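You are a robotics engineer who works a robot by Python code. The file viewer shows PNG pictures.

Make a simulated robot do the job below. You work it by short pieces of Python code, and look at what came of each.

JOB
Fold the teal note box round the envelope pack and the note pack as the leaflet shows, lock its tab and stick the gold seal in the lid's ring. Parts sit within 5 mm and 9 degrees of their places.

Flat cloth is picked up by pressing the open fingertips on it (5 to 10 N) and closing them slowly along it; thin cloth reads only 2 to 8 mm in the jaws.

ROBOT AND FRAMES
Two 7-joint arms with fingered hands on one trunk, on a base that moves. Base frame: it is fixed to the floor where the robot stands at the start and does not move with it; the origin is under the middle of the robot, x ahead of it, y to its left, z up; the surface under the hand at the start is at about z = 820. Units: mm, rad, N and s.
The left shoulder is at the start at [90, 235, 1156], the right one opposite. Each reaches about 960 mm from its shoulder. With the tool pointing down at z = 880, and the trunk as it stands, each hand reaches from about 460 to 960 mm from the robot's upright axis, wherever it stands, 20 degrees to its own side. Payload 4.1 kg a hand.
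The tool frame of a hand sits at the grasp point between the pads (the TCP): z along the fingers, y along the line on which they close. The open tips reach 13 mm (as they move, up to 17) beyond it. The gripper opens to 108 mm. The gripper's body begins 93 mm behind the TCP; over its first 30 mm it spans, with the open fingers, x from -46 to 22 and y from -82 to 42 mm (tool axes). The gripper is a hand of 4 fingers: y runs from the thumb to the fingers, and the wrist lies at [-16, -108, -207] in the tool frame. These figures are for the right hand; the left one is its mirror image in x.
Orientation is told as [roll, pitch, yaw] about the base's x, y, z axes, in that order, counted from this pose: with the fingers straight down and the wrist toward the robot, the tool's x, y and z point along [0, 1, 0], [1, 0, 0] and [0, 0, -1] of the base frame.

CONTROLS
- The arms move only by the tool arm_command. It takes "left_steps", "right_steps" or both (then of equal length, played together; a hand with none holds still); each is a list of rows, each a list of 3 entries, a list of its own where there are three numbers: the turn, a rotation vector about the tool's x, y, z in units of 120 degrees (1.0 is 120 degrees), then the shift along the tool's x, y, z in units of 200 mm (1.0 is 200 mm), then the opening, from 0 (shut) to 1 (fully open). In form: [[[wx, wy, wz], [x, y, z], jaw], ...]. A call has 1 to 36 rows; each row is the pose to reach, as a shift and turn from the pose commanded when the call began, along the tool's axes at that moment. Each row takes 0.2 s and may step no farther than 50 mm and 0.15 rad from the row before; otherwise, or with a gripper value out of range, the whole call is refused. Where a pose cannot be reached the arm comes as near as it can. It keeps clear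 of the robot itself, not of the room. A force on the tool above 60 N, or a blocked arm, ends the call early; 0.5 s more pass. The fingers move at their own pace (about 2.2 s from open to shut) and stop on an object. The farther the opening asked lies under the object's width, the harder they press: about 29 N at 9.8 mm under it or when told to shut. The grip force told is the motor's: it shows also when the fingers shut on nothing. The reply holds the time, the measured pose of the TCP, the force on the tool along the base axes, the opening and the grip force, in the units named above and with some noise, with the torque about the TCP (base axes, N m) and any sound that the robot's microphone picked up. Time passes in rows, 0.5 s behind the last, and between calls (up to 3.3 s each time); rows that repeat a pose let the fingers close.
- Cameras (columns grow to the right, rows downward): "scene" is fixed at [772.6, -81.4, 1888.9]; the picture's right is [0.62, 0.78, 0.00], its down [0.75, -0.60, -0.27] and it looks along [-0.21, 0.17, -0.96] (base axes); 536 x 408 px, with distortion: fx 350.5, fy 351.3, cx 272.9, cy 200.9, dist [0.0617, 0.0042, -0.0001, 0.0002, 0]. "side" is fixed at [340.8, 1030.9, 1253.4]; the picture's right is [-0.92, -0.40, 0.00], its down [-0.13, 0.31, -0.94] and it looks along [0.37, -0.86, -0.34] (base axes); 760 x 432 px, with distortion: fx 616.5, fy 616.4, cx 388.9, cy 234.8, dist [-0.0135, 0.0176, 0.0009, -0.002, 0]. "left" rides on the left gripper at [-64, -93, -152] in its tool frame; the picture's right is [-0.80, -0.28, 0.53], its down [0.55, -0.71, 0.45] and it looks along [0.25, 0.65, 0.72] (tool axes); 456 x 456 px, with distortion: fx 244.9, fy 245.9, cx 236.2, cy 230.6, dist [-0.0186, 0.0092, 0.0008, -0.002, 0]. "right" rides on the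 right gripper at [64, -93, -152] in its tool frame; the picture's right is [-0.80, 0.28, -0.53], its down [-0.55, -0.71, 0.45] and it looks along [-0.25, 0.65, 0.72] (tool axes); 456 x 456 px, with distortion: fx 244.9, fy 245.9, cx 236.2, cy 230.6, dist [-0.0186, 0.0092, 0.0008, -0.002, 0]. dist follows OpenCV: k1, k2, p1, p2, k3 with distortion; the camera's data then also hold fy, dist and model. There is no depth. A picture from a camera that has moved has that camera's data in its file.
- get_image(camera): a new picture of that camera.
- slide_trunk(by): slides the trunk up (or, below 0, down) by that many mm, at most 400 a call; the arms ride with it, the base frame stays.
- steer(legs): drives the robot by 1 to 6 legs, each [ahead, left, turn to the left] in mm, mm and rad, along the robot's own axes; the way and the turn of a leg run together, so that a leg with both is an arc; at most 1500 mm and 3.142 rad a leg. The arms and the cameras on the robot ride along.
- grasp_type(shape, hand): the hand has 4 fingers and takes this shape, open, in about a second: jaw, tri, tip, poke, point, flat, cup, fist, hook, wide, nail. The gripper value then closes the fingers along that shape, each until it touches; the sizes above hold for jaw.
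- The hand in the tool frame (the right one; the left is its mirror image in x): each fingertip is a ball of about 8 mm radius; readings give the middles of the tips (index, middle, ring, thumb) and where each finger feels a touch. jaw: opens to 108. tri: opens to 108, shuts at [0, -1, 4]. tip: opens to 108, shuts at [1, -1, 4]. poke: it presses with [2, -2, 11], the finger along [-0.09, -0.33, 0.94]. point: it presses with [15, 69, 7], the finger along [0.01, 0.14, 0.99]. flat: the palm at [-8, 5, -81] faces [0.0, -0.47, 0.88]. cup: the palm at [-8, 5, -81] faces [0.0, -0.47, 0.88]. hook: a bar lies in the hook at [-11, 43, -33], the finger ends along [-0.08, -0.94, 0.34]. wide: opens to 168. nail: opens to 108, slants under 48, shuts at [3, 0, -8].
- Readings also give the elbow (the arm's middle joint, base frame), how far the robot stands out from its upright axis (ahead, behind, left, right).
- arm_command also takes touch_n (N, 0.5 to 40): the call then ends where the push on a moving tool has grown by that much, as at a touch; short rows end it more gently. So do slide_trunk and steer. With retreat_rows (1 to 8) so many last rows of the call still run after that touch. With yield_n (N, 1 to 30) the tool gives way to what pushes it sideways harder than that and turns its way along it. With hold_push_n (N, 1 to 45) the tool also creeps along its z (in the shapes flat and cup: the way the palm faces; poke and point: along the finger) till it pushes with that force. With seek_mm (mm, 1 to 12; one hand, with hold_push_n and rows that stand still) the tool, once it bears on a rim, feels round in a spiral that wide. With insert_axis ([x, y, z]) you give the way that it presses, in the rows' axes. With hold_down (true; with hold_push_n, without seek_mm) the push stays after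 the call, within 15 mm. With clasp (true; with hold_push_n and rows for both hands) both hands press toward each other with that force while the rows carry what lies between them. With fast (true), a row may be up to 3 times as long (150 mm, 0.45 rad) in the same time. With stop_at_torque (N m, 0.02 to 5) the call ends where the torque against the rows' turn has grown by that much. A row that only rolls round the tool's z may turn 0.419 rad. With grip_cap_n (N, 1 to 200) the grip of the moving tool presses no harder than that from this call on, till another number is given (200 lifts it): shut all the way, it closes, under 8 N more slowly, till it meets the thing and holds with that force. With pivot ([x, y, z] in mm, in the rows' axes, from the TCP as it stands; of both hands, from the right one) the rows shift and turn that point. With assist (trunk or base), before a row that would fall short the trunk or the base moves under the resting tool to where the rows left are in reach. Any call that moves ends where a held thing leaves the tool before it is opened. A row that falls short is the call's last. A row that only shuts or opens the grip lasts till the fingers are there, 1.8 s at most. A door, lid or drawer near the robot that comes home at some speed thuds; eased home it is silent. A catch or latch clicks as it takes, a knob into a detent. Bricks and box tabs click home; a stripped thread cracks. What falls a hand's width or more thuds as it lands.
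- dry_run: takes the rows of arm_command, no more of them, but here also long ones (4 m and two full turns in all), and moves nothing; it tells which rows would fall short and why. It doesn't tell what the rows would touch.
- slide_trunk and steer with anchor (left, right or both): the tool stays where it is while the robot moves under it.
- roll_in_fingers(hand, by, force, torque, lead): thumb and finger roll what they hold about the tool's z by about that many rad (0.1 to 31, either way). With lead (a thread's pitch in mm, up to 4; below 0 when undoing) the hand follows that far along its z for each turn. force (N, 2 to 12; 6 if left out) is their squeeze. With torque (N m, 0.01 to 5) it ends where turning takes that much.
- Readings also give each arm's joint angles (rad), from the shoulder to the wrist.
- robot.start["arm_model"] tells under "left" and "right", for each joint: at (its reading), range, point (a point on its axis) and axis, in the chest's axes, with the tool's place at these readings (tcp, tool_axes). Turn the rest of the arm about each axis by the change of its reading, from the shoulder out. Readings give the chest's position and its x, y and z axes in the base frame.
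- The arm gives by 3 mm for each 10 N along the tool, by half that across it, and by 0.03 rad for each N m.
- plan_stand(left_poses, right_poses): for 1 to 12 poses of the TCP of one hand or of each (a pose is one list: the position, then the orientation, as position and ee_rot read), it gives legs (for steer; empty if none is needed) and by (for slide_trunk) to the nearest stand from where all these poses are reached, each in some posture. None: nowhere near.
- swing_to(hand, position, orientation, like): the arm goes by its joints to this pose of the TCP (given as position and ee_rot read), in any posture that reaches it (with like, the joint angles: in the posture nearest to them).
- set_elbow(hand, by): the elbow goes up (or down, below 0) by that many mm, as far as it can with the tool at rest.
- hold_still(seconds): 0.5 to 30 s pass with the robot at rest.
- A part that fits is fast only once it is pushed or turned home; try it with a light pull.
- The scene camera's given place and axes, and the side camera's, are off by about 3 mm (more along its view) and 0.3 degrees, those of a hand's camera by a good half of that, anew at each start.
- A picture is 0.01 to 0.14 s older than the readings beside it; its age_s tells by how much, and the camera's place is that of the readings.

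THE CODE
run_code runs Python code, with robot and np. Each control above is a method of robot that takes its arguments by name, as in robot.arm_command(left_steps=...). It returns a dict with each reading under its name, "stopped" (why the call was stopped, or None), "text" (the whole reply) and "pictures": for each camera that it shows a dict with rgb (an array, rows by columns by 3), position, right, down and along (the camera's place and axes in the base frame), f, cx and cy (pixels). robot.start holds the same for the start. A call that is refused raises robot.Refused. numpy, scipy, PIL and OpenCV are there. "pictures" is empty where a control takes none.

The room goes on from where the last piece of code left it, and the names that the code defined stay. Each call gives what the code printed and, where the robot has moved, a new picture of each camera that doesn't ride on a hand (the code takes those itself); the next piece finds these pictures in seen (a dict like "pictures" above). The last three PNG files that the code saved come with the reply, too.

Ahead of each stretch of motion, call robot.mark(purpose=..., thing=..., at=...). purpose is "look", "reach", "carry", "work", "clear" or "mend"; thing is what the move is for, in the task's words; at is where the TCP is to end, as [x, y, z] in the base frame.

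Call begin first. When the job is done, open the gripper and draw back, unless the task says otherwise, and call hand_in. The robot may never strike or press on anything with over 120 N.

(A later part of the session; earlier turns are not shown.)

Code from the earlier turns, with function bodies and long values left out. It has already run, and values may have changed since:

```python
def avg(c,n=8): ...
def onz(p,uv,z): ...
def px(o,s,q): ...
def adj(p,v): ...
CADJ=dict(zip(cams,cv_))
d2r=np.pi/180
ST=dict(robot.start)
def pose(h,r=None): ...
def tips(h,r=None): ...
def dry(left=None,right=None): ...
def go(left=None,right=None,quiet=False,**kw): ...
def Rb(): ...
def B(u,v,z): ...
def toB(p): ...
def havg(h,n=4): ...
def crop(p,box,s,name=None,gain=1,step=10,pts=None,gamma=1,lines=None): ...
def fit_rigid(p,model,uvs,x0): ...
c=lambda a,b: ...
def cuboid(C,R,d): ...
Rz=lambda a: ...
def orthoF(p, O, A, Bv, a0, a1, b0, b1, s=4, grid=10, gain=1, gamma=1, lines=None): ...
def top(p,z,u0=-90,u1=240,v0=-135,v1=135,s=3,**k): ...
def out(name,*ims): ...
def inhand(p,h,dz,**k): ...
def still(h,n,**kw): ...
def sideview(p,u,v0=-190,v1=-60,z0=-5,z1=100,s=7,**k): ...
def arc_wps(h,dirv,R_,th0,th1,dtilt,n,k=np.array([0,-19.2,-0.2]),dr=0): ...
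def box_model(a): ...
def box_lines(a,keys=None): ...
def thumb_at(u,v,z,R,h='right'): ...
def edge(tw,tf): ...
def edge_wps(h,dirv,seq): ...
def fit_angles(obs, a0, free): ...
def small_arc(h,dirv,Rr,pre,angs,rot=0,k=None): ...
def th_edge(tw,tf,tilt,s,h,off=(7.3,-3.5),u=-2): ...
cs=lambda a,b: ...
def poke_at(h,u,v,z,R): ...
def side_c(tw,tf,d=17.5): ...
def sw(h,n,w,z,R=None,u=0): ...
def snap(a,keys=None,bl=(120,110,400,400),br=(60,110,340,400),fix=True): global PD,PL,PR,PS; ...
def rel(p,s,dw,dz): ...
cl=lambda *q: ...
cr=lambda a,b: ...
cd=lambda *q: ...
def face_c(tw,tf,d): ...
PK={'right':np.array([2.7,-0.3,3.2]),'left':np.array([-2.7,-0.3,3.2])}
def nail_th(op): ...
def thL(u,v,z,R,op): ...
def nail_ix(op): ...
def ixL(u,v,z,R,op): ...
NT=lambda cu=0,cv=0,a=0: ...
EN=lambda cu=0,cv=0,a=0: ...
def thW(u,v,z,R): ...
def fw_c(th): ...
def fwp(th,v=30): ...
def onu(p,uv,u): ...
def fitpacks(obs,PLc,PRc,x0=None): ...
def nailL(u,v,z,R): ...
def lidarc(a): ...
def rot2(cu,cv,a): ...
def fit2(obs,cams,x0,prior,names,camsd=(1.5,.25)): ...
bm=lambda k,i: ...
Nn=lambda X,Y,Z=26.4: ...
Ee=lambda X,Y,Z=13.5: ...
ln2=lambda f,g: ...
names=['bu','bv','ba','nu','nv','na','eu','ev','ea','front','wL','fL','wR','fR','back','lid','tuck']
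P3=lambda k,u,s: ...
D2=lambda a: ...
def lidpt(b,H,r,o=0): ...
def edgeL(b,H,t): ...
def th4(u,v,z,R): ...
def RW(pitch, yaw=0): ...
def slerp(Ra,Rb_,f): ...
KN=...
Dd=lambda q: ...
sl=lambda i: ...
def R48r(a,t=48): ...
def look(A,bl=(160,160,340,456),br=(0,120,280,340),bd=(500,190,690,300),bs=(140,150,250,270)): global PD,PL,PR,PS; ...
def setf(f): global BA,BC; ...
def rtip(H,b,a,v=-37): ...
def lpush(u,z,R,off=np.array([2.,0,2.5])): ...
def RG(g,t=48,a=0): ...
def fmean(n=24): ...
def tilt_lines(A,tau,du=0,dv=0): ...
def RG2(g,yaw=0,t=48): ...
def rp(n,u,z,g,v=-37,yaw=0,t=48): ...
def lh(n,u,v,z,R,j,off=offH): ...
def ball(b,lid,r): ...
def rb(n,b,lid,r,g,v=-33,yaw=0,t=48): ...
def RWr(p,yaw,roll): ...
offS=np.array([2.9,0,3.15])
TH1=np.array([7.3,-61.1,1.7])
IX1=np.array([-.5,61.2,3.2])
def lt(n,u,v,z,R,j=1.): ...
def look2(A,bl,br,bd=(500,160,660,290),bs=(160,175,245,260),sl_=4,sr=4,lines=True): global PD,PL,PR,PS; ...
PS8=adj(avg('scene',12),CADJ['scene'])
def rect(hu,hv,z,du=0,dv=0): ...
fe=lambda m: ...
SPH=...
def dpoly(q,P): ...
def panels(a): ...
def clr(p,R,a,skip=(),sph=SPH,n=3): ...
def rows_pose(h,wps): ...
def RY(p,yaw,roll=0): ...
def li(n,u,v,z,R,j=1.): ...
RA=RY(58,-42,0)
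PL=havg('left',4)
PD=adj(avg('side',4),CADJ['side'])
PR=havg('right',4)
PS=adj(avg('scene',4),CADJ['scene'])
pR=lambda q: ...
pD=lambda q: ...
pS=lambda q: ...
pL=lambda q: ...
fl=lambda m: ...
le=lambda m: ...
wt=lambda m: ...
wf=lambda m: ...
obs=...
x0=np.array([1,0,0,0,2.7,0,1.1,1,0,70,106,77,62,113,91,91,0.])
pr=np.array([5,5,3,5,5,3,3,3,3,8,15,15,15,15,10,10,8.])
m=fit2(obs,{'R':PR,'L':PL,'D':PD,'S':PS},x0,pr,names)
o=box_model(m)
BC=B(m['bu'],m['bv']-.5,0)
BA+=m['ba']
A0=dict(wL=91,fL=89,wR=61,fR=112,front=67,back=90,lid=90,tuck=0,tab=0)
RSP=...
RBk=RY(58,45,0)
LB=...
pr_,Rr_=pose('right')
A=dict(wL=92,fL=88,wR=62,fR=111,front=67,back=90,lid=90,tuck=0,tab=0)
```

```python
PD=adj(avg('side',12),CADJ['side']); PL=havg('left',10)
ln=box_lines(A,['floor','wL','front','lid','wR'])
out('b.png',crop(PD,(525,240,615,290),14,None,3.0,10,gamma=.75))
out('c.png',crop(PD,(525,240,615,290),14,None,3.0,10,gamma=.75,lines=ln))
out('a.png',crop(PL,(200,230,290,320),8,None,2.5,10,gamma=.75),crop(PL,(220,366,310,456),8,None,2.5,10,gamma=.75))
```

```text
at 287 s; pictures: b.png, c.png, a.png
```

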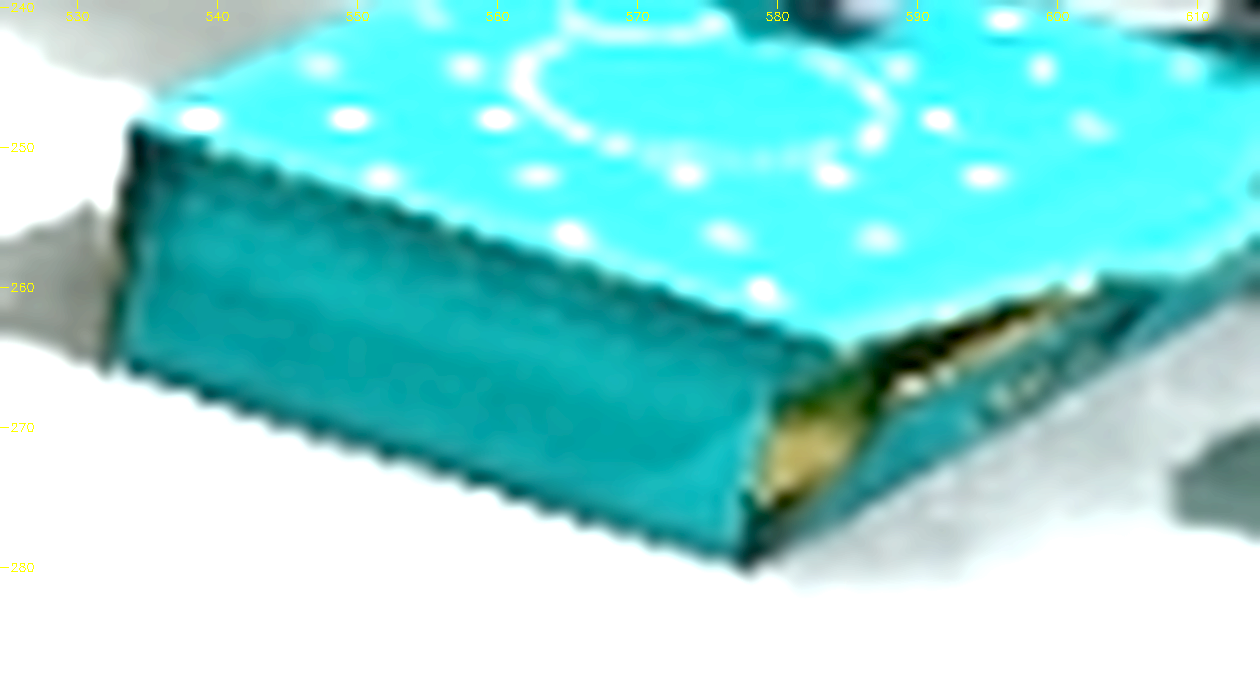

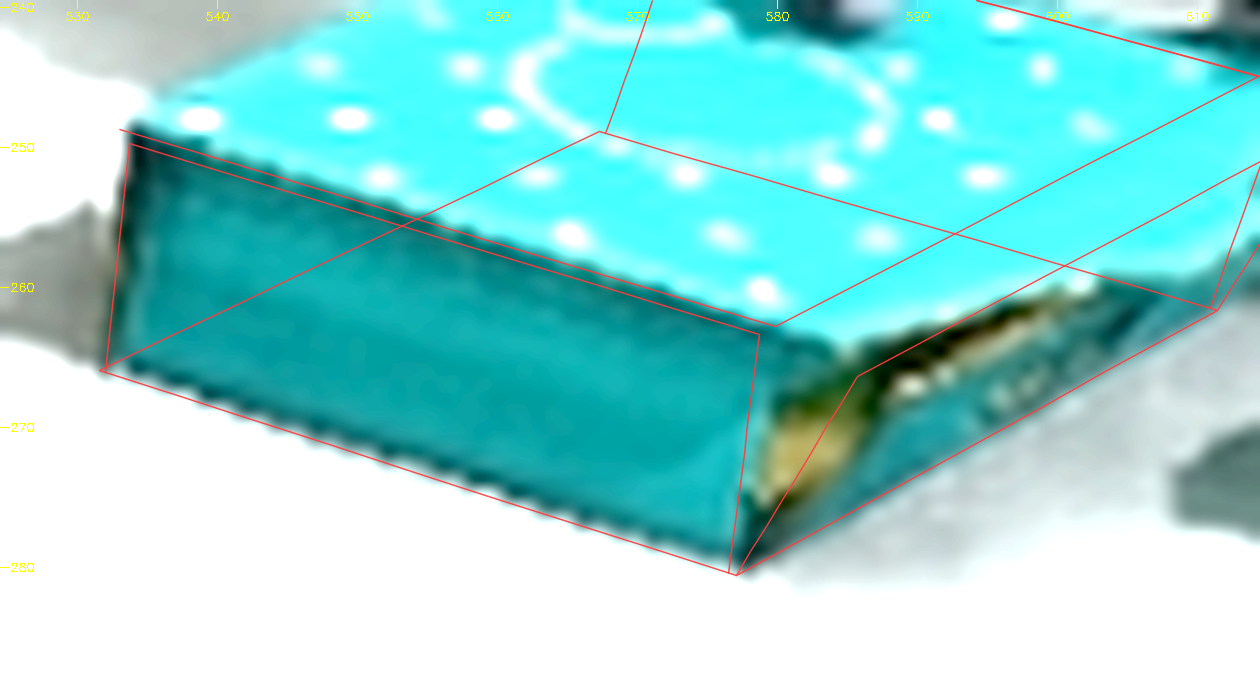

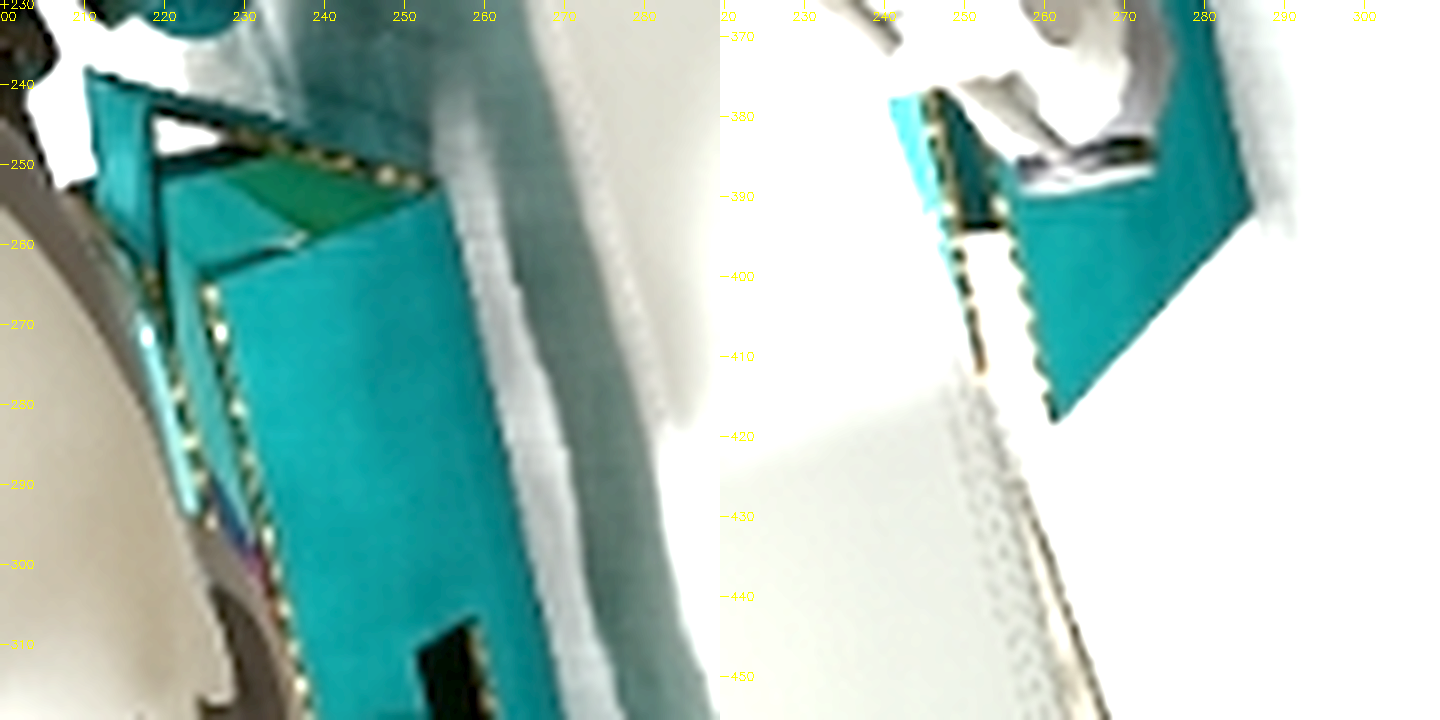

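```python
pL=lambda q:px((200,230),8,q); pL2=lambda q:px((220,366),8,(q[0]-720,q[1])); pD=lambda q:px((525,240),14,q)
obs=[('L',pL((441,186)),bm('floor',2)),('L',pL((152,103)),bm('wR',2)),('L',pL((87,68)),bm('wR',1)),('L',pL((203,280)),bm('front',2)),('L',pL((478,615)),sl(3)),('L',pL((416,652)),sl(2)),('L',pL((303,238)),Nn(-37.2,-52.3,13.5)),('L',pL((222,170)),Nn(37.2,-52.3,13.5)),
('L',pL2((1255,208)),bm('floor',3)),('L',pL2((1055,424)),bm('front',1)),('L',pL2((982,374)),bm('tuck',1)),('L',pL((62,190)),bm('back',2)),
('D',pD((132,122)),bm('back',1)),('D',pD((105,374)),bm('floor',0)),('D',pD((748,573)),bm('floor',3)),('D',pD((845,350)),bm('tuck',1)),('D',pD((770,400)),wf)]
x0=np.array([0,0,0,0,-2,0,1.1,0,0,62,93,87,62,113,90,90,0.]); pr=np.array([5,5,3,1,8,1.5,3,3,3,8,15,15,15,15,10,10,2.])
m=fit2(obs,{'L':PL,'D':PD},x0,pr,names)
o=box_model(m); print(o['lid'][1],o['front'][1],o['wL'][1])
```

```text
cams [-0.   0.2  0.2  0.2 -0.1  0.   0.  -0.   0.  -0.   0.   0. ]
{'bu': (-0.0, 1.4), 'bv': (-2.0, 1.7), 'ba': (0.6, 0.4), 'nu': (0.1, 1.0), 'nv': (-7.0, 0.7), 'na': (-0.2, 0.7), 'eu': (1.1, 3.0), 'ev': (-0.0, 3.0), 'ea': (0.0, 3.0), 'front': (58.1, 1.1), 'wL': (94.2, 6.3), 'fL': (87.0, 15.0), 'wR': (59.6, 1.1), 'fR': (113.0, 15.0), 'back': (87.6, 1.3), 'lid': (92.7, 1.3), 'tuck': (0.0, 2.0)}
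[[-0.1, 0.4], [0.1, 0.0], [-0.0, 0.0], [0.3, 0.3], [-0.5, -0.5], [-0.4, -0.4], [0.9, -0.2], [-1.0, 0.2], [-0.4, 0.0], [-0.0, 0.2], [0.3, 0.3], [0.9, -1.0], [-0.8, 0.4], [0.4, -0.2], [0.3, 0.1], [-0.1, -0.4], [-0.0, 0.0]]
[-46.08  62.    33.34] [-63.45  62.    28.31] [45.   59.7  31.72]
at 287 s; pictures: none, as the robot has not moved
```

```python
BC=B(0,-1.8,0); BA+=.4; BCb=BC.copy(); BCa=BC.copy(); BAa=BAb=BA
RBk=RY(58,44.6,0)
pr_,Rr_=pose('right')
LB=[li(3,-19,-77,17.5,RBk),li(4,-19,-69,17.5,RBk)]
robot.mark(purpose='work',thing='right side wall of the note box: push it upright and re-centre the note pack',at=LB[-1][1].tolist())
r=go(LB,[(2,pr_+[0,0,-1.3],None,None)])
print(np.round([toB(t) for t in tips('left')[[0,3]]],1), np.round(toB(tips('right')[0]),1))
A=dict(wL=92,fL=88,wR=97,fR=83,front=58,back=88,lid=92.5,tuck=0,tab=0)
PL=havg('left',6);PD=adj(avg('side',4),CADJ['side']);PR=havg('right',4); ln=box_lines(A,['floor','wR','front','lid','slot'])
out('a.png',crop(PL,(195,205,285,305),8,None,2.5,10,gamma=.75),crop(PL,(195,205,285,305),8,None,2.5,10,gamma=.75,lines=ln))
out('b.png',crop(PR,(120,210,300,390),5,None,2.2,20,gamma=.75,lines=ln),crop(PD,(520,220,630,290),8,None,2.2,10,gamma=.75,lines=box_lines(A)))
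```

```text
t 288.8 stopped: None
left [379.5 -68.4 840.4] [ 57.87   0.11 -67.44] F [0.0, -1.4, -0.2] T [0.01, 0.0, -0.07] open 104.1 grip 0.0 nail
   tips [[-0.7, 61.0, 3.0], [9.7, -3.8, -50.6], [27.1, -7.1, -59.2], [6.9, -61.1, 1.7]] q [0.848, 0.478, -1.405, 2.039, -0.25, -1.532, 0.333] elb [223.7, 298.2, 926.9]
right [434.2 -96.9 861.4] [ -0.06 -39.08  70.42] F [0.9, 0.2, 4.1] T [0.0, 0.02, 0.01] open 0.1 grip 0.1 poke
   tips [[1.8, 2.8, 4.1], [-9.8, -3.7, -50.8], [-27.3, -6.7, -58.7], [6.7, -3.5, -43.4]] q [0.607, 0.461, -0.384, 1.691, 1.618, -1.009, -0.822] elb [53.0, -399.9, 881.5]
  > left_touch: [[3.0, 56.2, 6.9], -, -, -]
  > right_touch: [[2.4, -0.1, 7.8], -, -, -]
  > left joints allow a turn about the tool's z of: [2.269, -2.094]
  > right joints allow a turn about the tool's z of: [2.094, -2.618]
[[ -17.9  -70.9   16.8]
 [-101.5   18.1   24.2]] [ -2.9 -30.2  38.7]
at 289 s; pictures: scene, side, a.png, b.png
```

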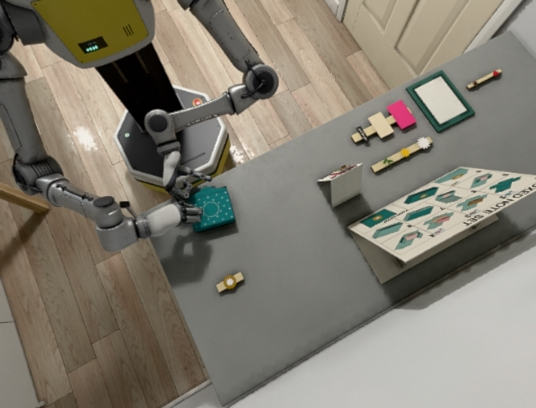

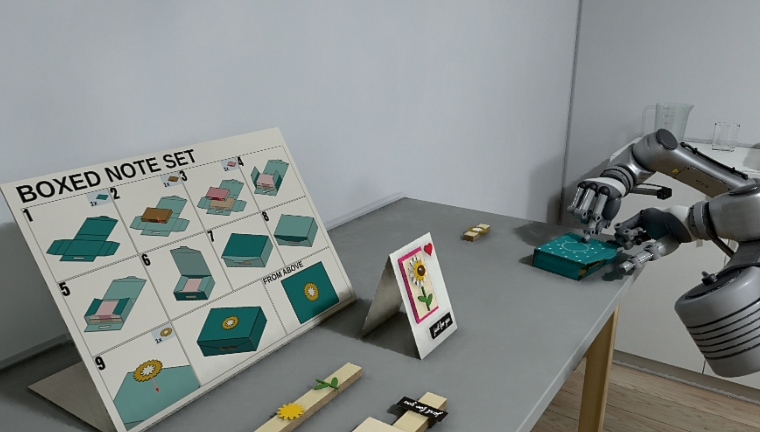

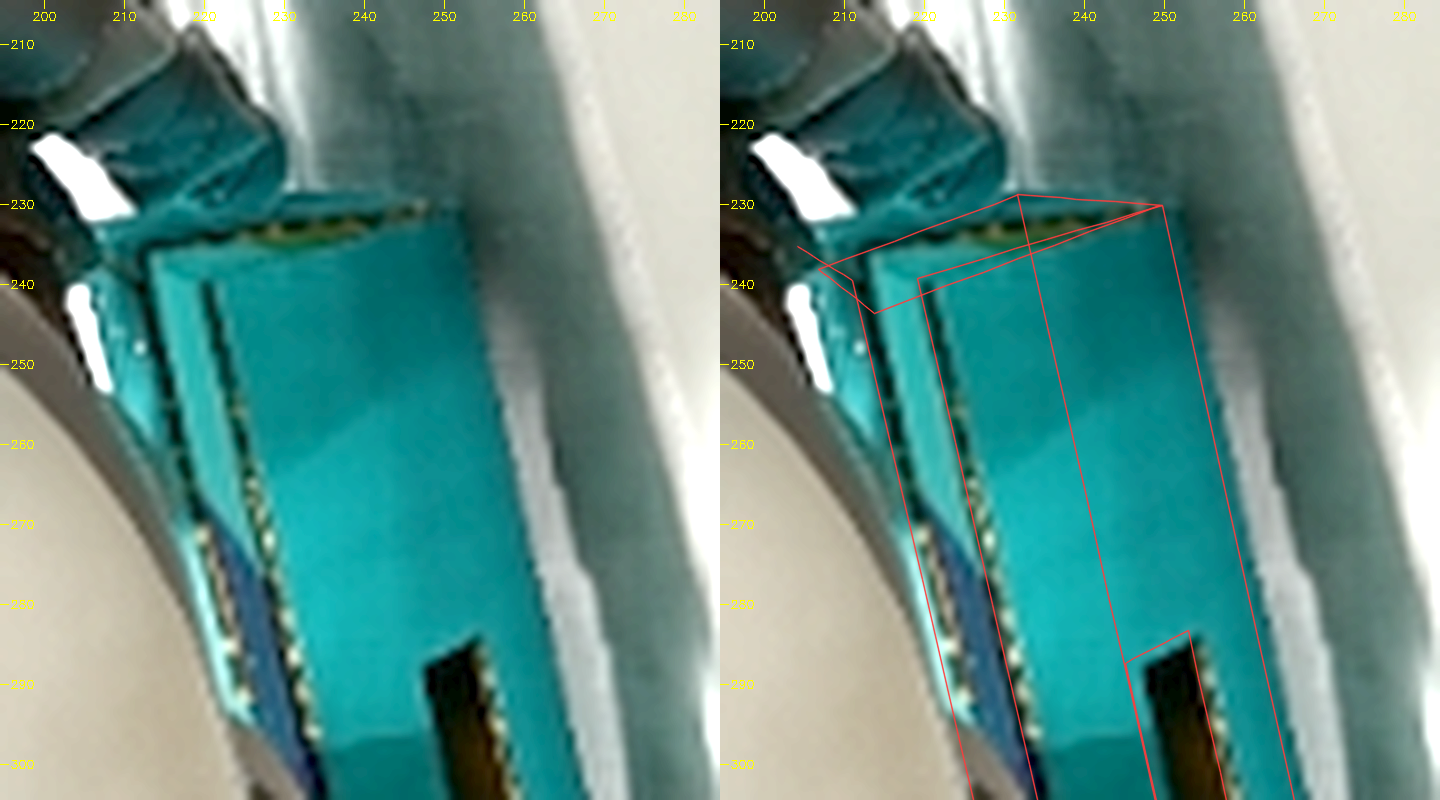

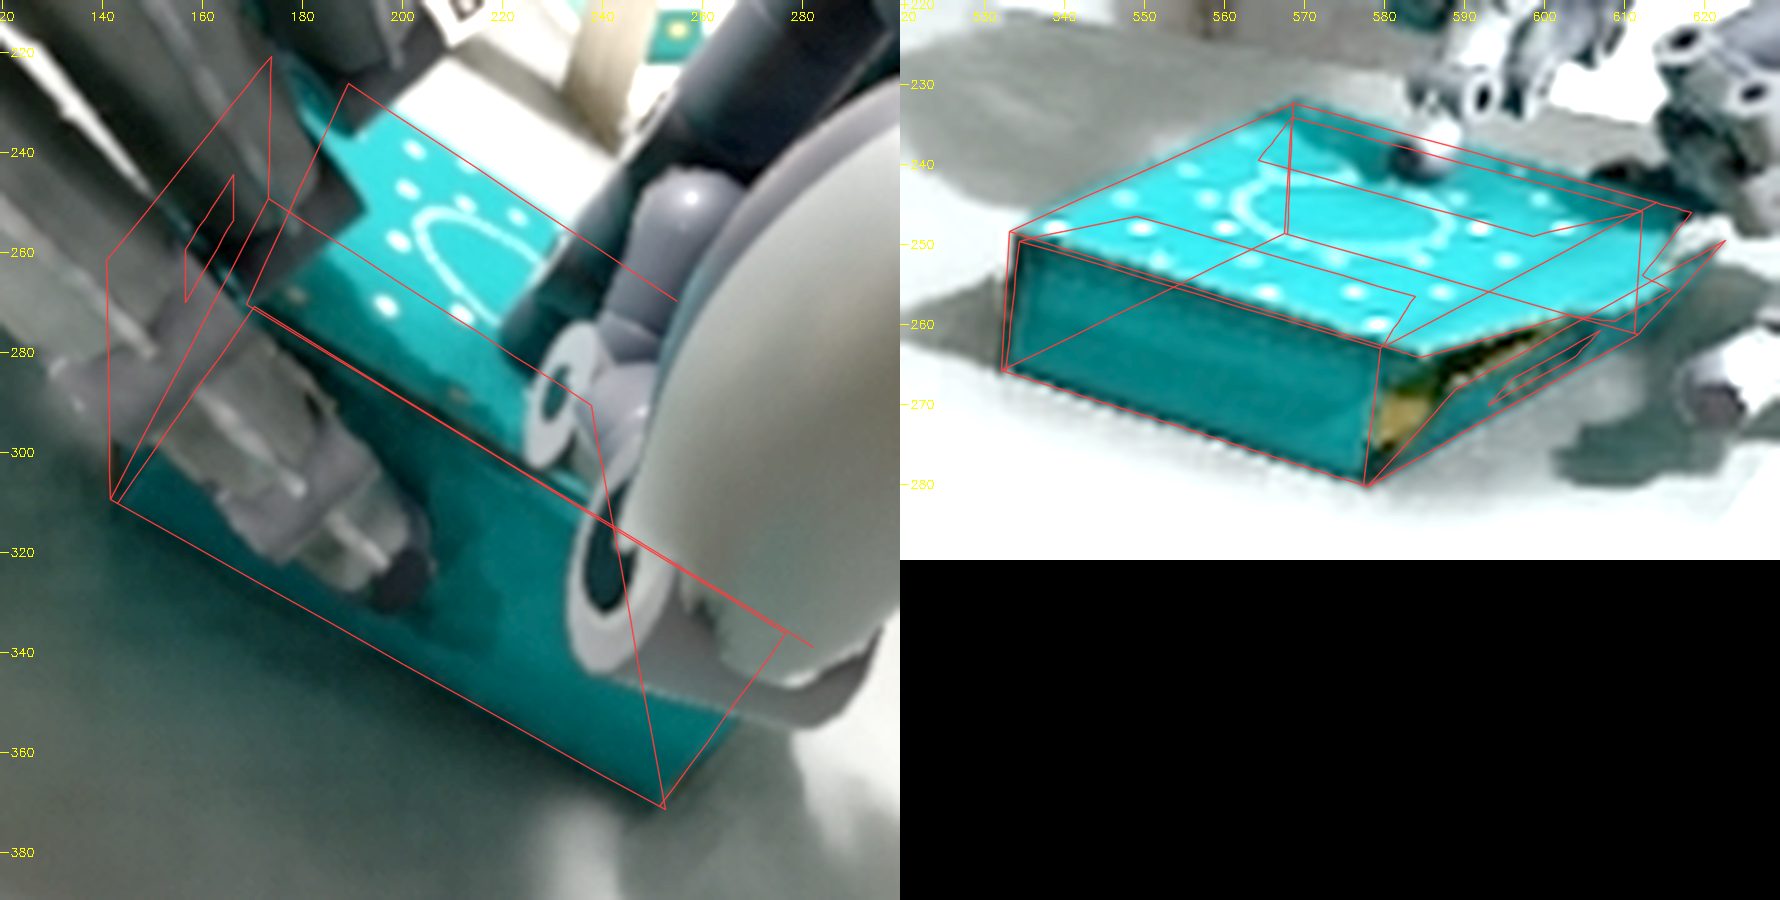

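```python
pl,Rl=pose('left')
r=go([(4,pl+Rb()@[0,6.3,0],None,None)],None,touch_n=3.5)
print(np.round([toB(t) for t in tips('left')[[0,3]]],1), np.round(toB(tips('right')[0]),1))
A=dict(wL=92,fL=88,wR=108,fR=73,front=58,back=88,lid=92.5,tuck=0,tab=0)
PL=havg('left',8);PD=adj(avg('side',4),CADJ['side']);PR=havg('right',4); ln=box_lines(A,['floor','wR','front','lid','slot'])+[rect(37.2,52.3,26.4)]
out('a.png',crop(PL,(195,205,285,305),8,None,2.5,10,gamma=.75),crop(PL,(195,205,285,305),8,None,2.5,10,gamma=.75,lines=ln))
out('b.png',crop(PR,(120,210,300,390),5,None,2.2,20,gamma=.75,lines=ln),crop(PD,(520,220,630,290),8,None,2.2,10,gamma=.75,lines=box_lines(A)))
```

```text
t 290.1 stopped: None
left [381.4 -61.  840.3] [ 57.87   0.17 -67.44] F [-0.3, -2.7, 0.4] T [0.0, 0.02, -0.07] open 100.5 grip 0.1 nail
   tips [[-0.3, 63.9, 1.8], [9.7, -3.8, -50.6], [27.1, -7.1, -59.2], [6.9, -61.1, 1.7]] q [0.843, 0.496, -1.401, 2.047, -0.25, -1.524, 0.332] elb [224.0, 307.3, 923.6]
  > left_touch: [[1.8, 58.7, 5.1], -, -, -]
  > right_touch: [[2.4, 0.0, 8.6], -, -, -]
  > left joints allow a turn about the tool's z of: [2.443, -2.094]
[[ -17.5  -66.    17.6]
 [-102.5   25.7   24.1]] [ -3.  -30.4  38.7]
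at 291 s; pictures: scene, side, a.png, b.png
```

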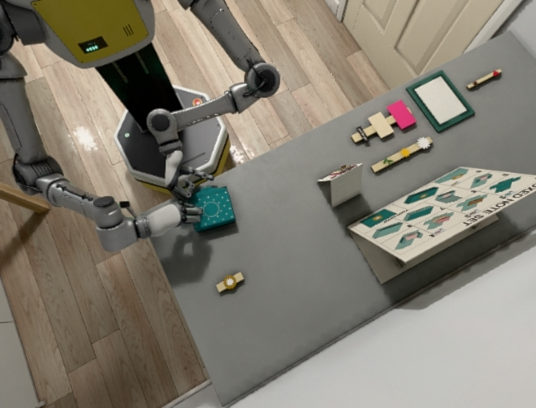

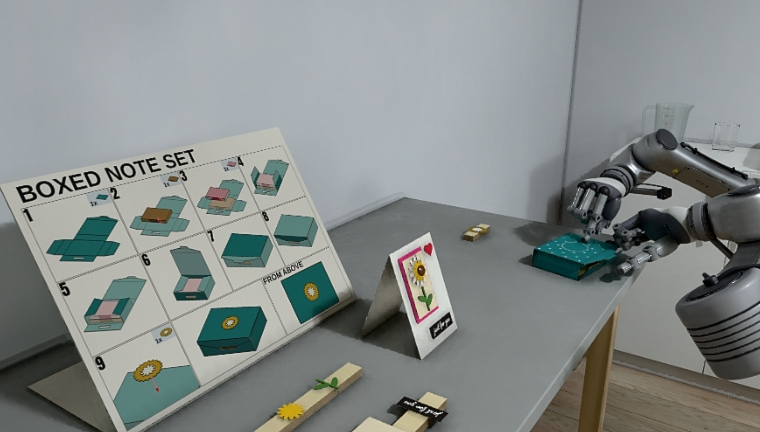

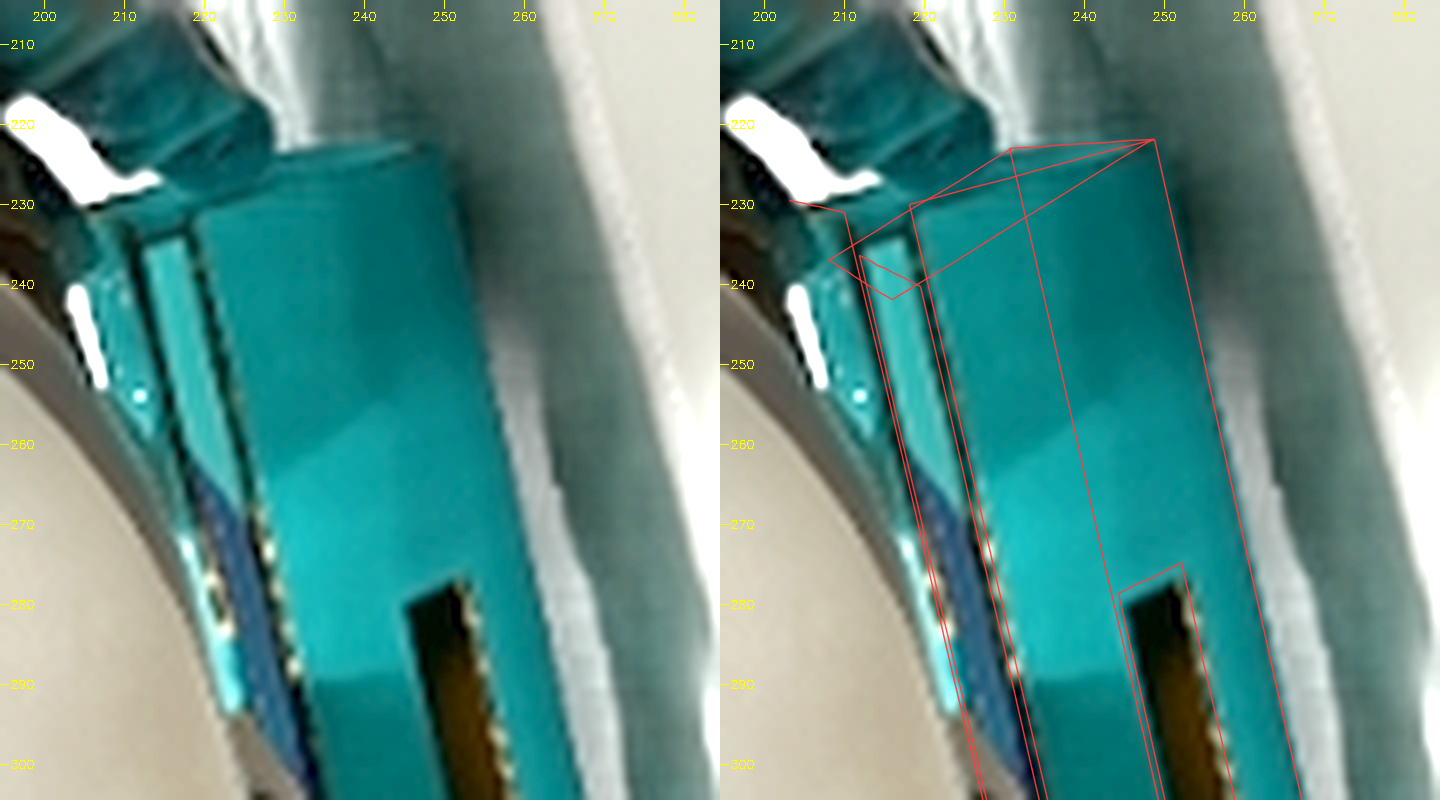

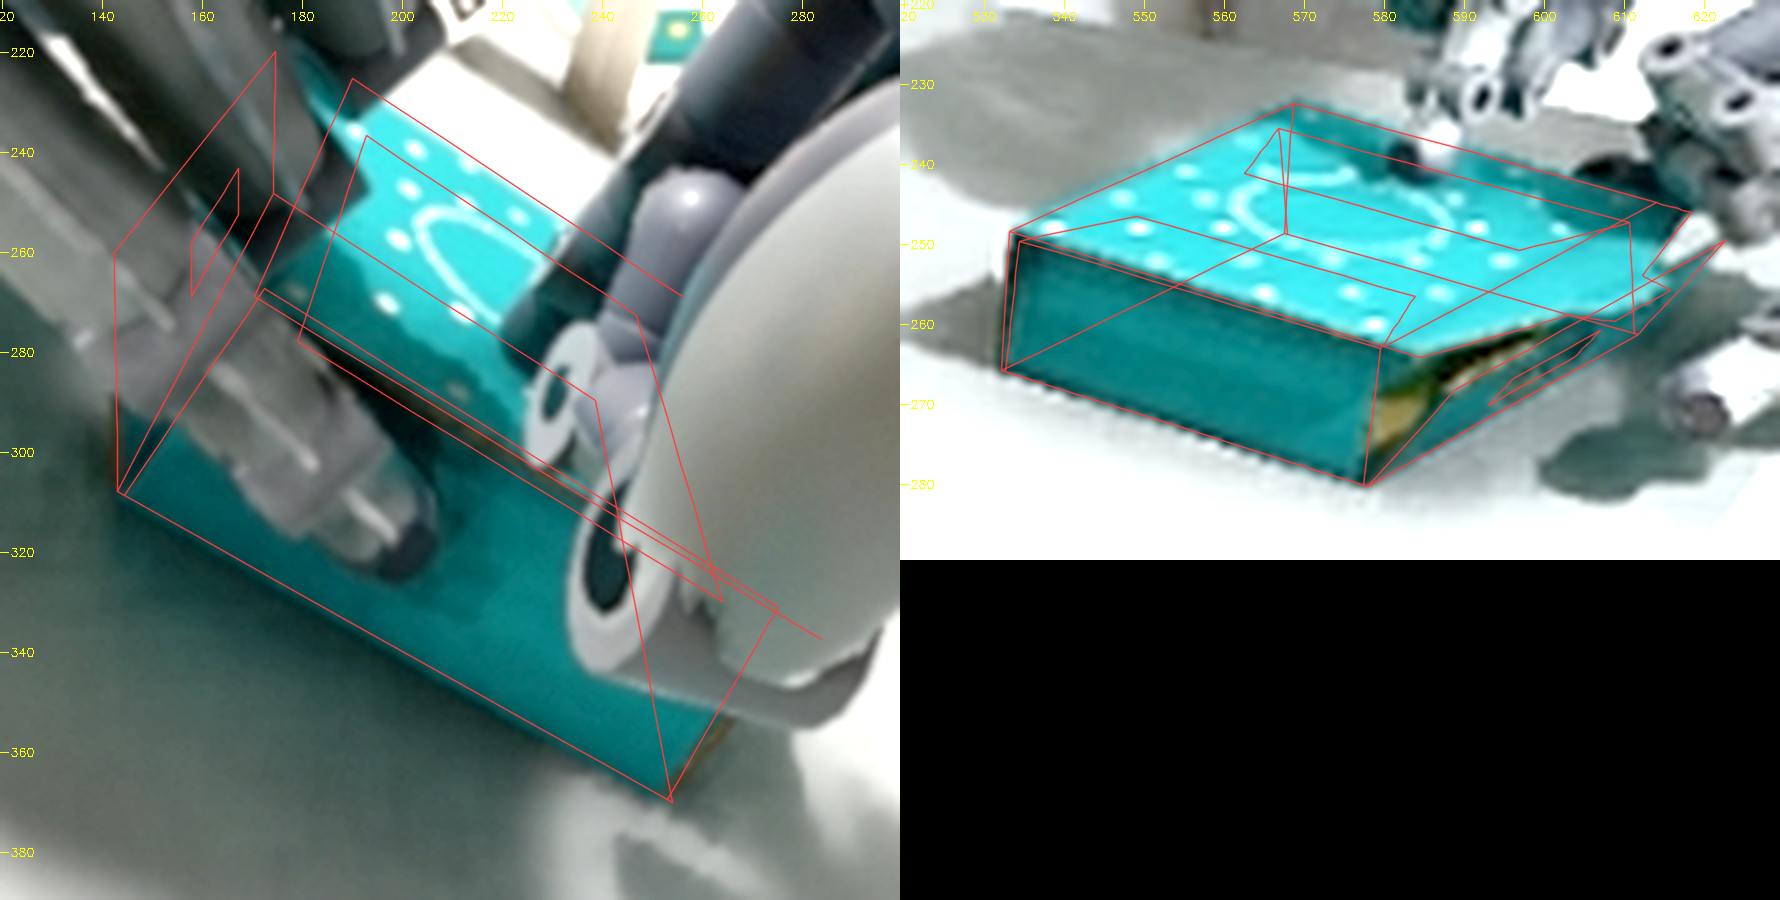

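```python
PLa=PL
pl,Rl=pose('left')
r=go([(3,pl+Rb()@[0,3.8,0],None,None)],None,touch_n=3.5)
print(np.round([toB(t) for t in tips('left')[[0,3]]],1), np.round(toB(tips('right')[0]),1))
PL=havg('left',8);PD=adj(avg('side',4),CADJ['side']);PR=havg('right',4); ln=box_lines(A,['floor','wR','front','lid','slot'])+[rect(37.2,52.3,26.4)]
out('a.png',crop(PL,(195,205,285,305),8,None,2.5,10,gamma=.75),crop(PL,(195,205,285,305),8,None,2.5,10,gamma=.75,lines=ln))
out('b.png',crop(PR,(120,210,300,390),5,None,2.2,20,gamma=.75,lines=ln),crop(PD,(520,220,630,290),8,None,2.2,10,gamma=.75,lines=box_lines(A)))
```

```text
t 291.8 stopped: None
left [381.8 -59.5 840.9] [ 57.87   0.17 -67.44] F [0.2, -1.8, 0.0] T [-0.02, 0.03, -0.11] open 103.1 grip 0.0 nail
   tips [[-0.3, 59.3, 3.0], [9.7, -3.8, -50.6], [27.1, -7.1, -59.2], [6.9, -61.1, 1.7]] q [0.841, 0.504, -1.398, 2.053, -0.25, -1.52, 0.332] elb [226.0, 307.7, 926.7]
  > left_touch: [[0.7, 55.6, 8.2], -, -, -]
  > right_touch: [[2.2, -0.1, 9.2], -, -, -]
  > left joints allow a turn about the tool's z of: [2.443, -2.094]
[[ -20.2  -60.5   17.6]
 [-102.7   27.2   24.7]] [ -3.  -30.2  38.4]
at 292 s; pictures: scene, side, a.png, b.png
```

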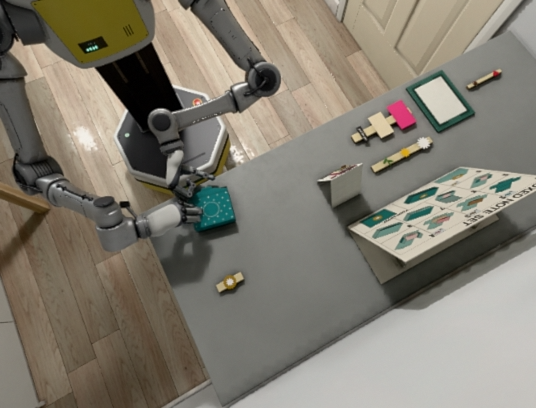

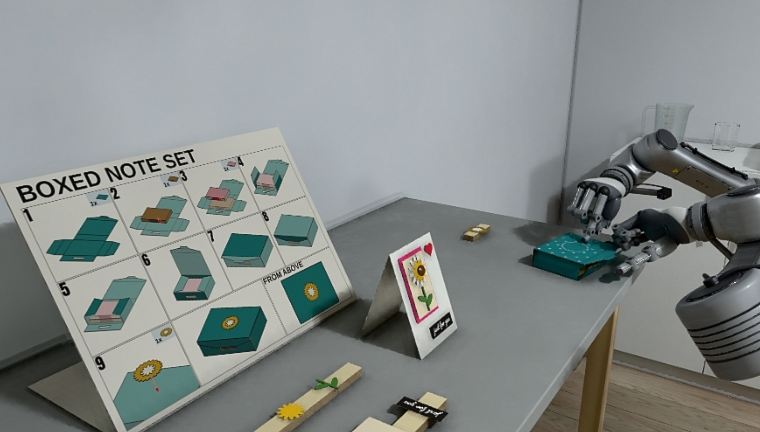

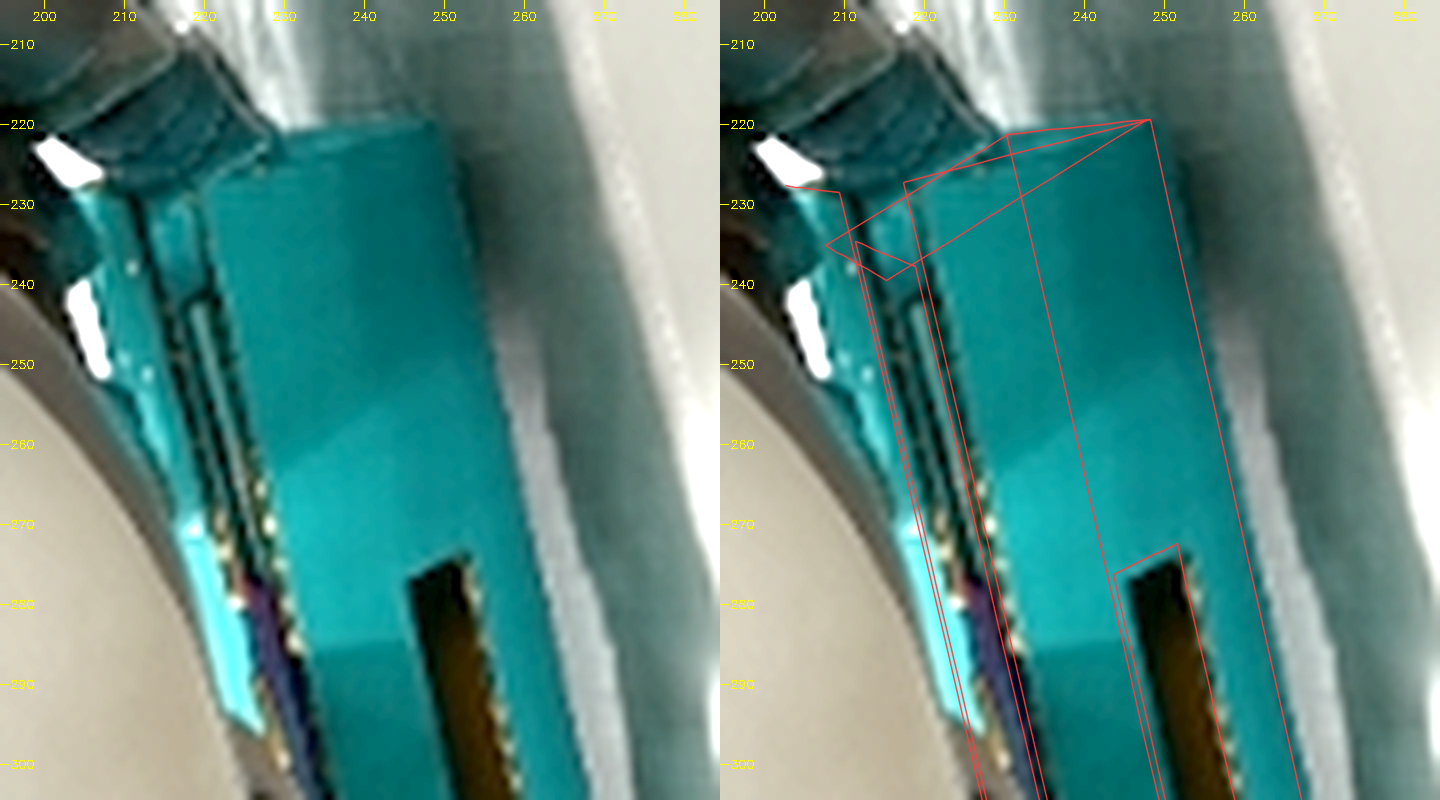

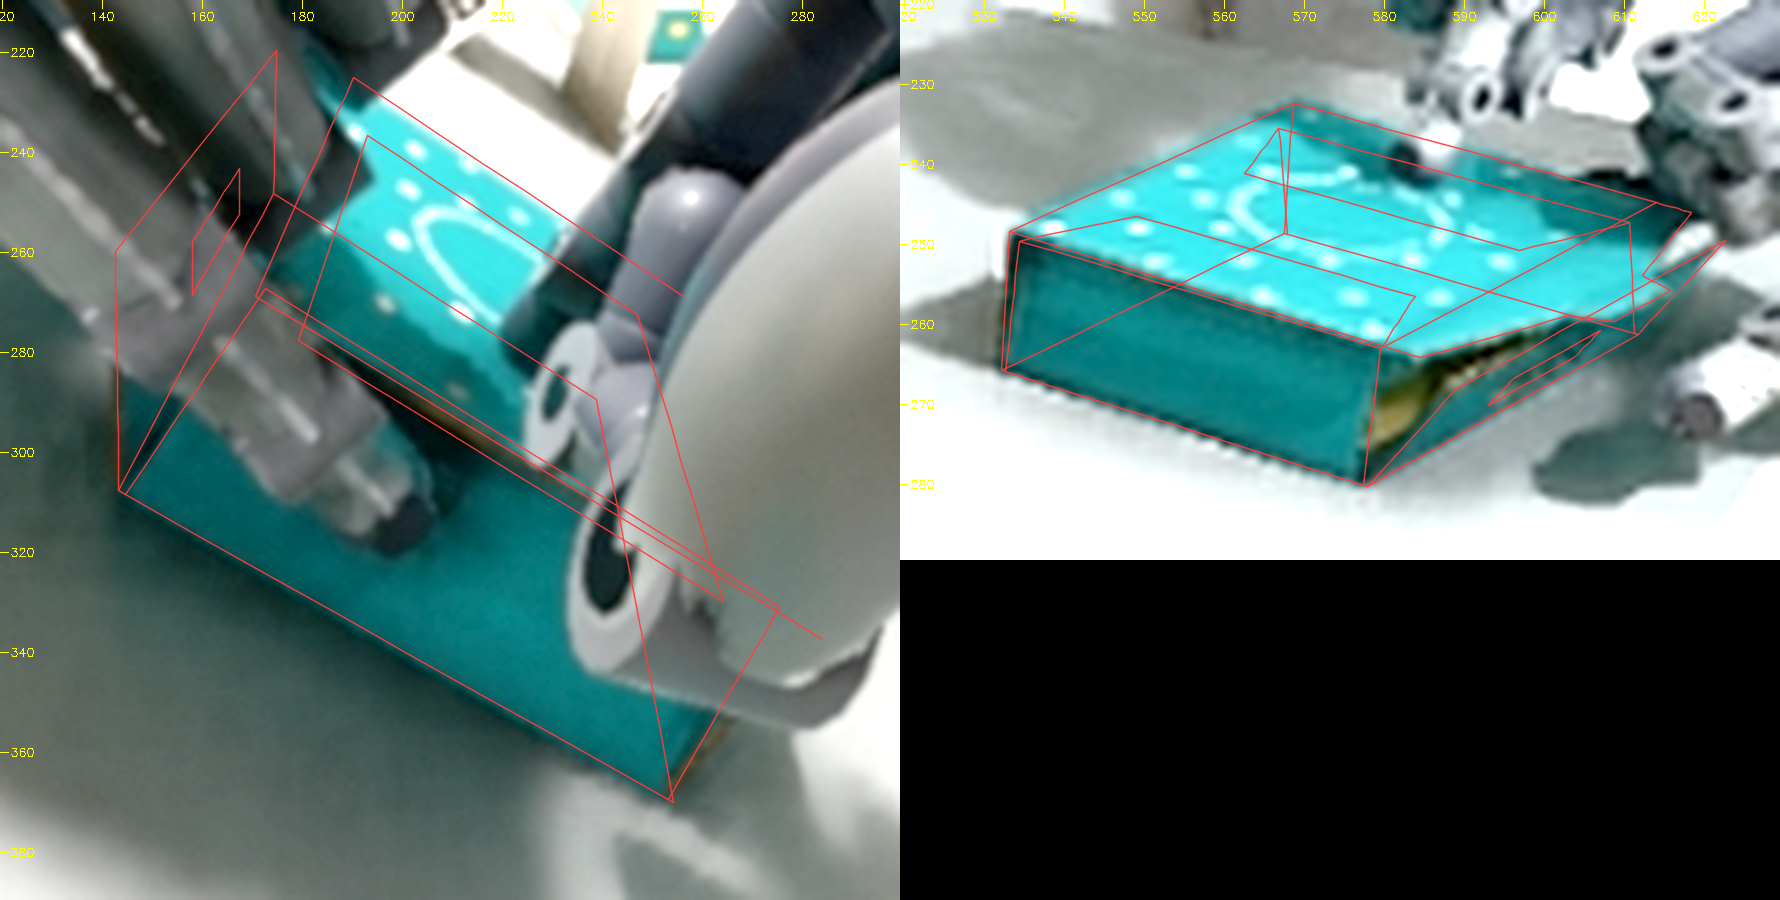

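```python
pL=lambda q:px((195,205),8,q)
for P_,band,slot_,wtop in [(PLa,[(198,462),(250,518)],(465,578),(137,232)),(PL,[(240,580),(272,585)],(468,553),(182,297))]:
    print('band',[np.round(onu(P_,pL(b_),-37.2),1) for b_ in band],'slot',np.round(onu(P_,pL(slot_),-46-9.5*np.cos(58*d2r)-.5),1),'wall top',np.round(onu(P_,pL(wtop),-45),1))
out('a.png',crop(PL,(212,255,252,345),12,None,3.0,10,gamma=.7),crop(PLa,(212,255,252,345),12,None,3.0,10,gamma=.7))
# band half width from the earlier open-box scene picture
print([np.round(toB(onz(PS8,px((168,183),14,q),821.3+26.4)),1) for q in [(352,305),(527,225),(505,603),(680,507),(213,380),(655,155),(372,672),(808,440)]])
```

```text
band [array([-37.2, -34.3,  30.8]), array([-37.2, -27.2,  26.8])] slot [-51.5 -18.6   8.4] wall top [-45.  -59.8  32.1]
band [array([-37.2, -19. ,  29.3]), array([-37.2, -17.6,  26.1])] slot [-51.5 -18.9   7.6] wall top [-45.  -50.3  29.2]
[array([-33.2, -49.8,  26.4]), array([-40.2,  -8.9,  26.4]), array([ 41. , -33. ,  26.4]), array([31.1,  8.1, 26.4]), array([-25.2, -82.4,  26.4]), array([-47.9,  21.9,  26.4]), array([ 47.6, -63.7,  26.4]), array([24.5, 38.4, 26.4])]
at 292 s; pictures: a.png
```

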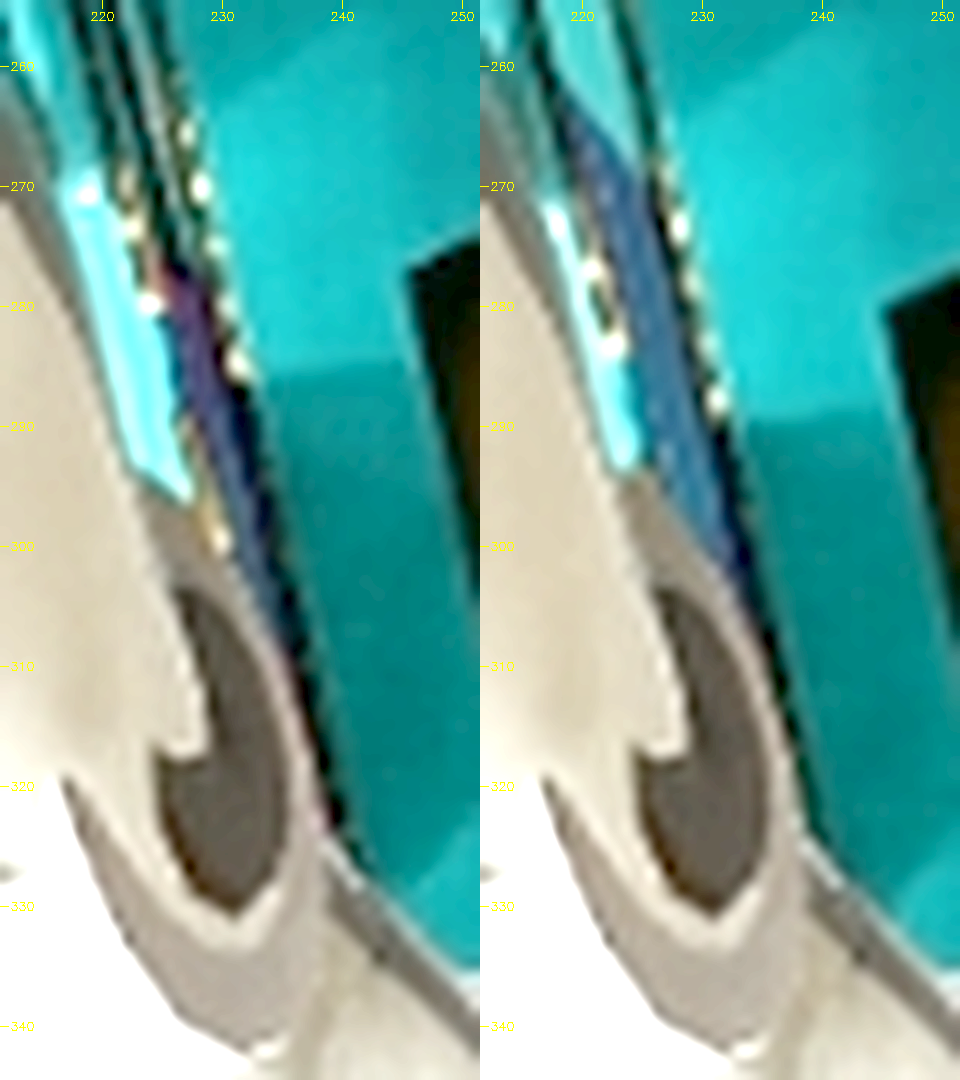

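```python
print(SPH); print(IX1,TH1,offS,PK,KN)
A=dict(wL=92,fL=90,wR=109,fR=72,front=58,back=88,lid=92,tuck=5,tab=5)
look2(A,(120,120,400,400),(80,130,330,380),sl_=3,sr=3)
print(ST['text'])
```

```text
{'ixtip': ([-0.5, 61, 3.2], 7.5), 'ixDIP': ([-1, 57, -14], 8), 'ixmid': ([-1.5, 53, -27], 8.5), 'ixPIP': ([-2, 48, -40], 9.5), 'ixprox': ([-2, 40, -62], 10), 'ixMCP': ([-3, 30, -88], 13), 'mPIP': ([11, 32, -33], 10), 'mmid': ([11, 18, -33], 8), 'mDIP': ([10.5, 5, -33], 9), 'rPIP': ([31, 28, -37], 10), 'rDIP': ([29, 3, -39], 9), 'thtip': ([7.3, -61, 1.7], 8.5), 'thd': ([6.5, -56, -10], 8.7), 'thIP': ([5, -51.5, -22], 9.5), 'thp': ([3, -50, -38], 11), 'thMCP': ([-2, -50, -55], 16), 'thbase': ([-5, -45, -85], 22), 'cam': ([-64, -93, -152], 20)}
[-0.5 61.2  3.2] [  7.3 -61.1   1.7] [2.9  0.   3.15] {'right': array([ 2.7, -0.3,  3.2]), 'left': array([-2.7, -0.3,  3.2])} {'thIP': array([  6.7 , -24.77, -33.51]), 'thMCP': array([  6.7 , -49.45, -58.51]), 'thtip': array([  6.7 ,  -6.  , -46.12]), 'DIP': array([  2.7 ,   4.28, -14.32]), 'PIP': array([  2.7 ,  13.03, -39.89]), 'midPIP': array([-11.3 ,  31.84, -35.88])}
time_s: 291.8
left_position: [381.8, -59.5, 840.9]
left_ee_rot: [1.01, 0.003, -1.177]
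left_ft_force: [0.2, -1.8, 0.0]
left_torque: [-0.02, 0.03, -0.11]
left_opening: 103.1
left_grip_force: 0.0
left_shape: nail
left_fingertips: [[-0.3, 59.3, 3.0], [9.7, -3.8, -50.6], [27.1, -7.1, -59.2], [6.9, -61.1, 1.7]]
left_touch: [[0.7, 55.6, 8.2], -, -, -]
left_joint angles: [0.841, 0.504, -1.398, 2.053, -0.25, -1.52, 0.332]
left_elbow: [226.0, 307.7, 926.7]
right_position: [434.1, -96.8, 861.1]
right_ee_rot: [-0.001, -0.682, 1.229]
right_ft_force: [0.3, 1.1, 3.6]
right_torque: [0.03, -0.02, -0.01]
right_opening: 0.1
right_grip_force: 0.1
right_shape: poke
right_fingertips: [[1.8, 2.8, 4.1], [-9.8, -3.7, -50.8], [-27.3, -6.7, -58.7], [6.7, -3.5, -43.4]]
right_touch: [[2.2, -0.1, 9.2], -, -, -]
right_joint angles: [0.607, 0.459, -0.384, 1.691, 1.618, -1.007, -0.822]
right_elbow: [53.0, -399.9, 881.5]
left joints allow a turn about the tool's z of: [2.443, -2.094]
trunk travel left (down, up): [-652.0, 288.0]
robot x, y, heading: [-207.4, 21.8, -0.168]
stands out: [693.0, 289.0, 417.0, 453.0]
chest position: [-201.3, 20.5, 1144.6]
chest axes: [[0.9858, -0.1677, -0.0037], [0.1677, 0.9858, 0.0005], [0.0036, -0.0011, 1.0]]
at 292 s; pictures: a.png, b.png
```

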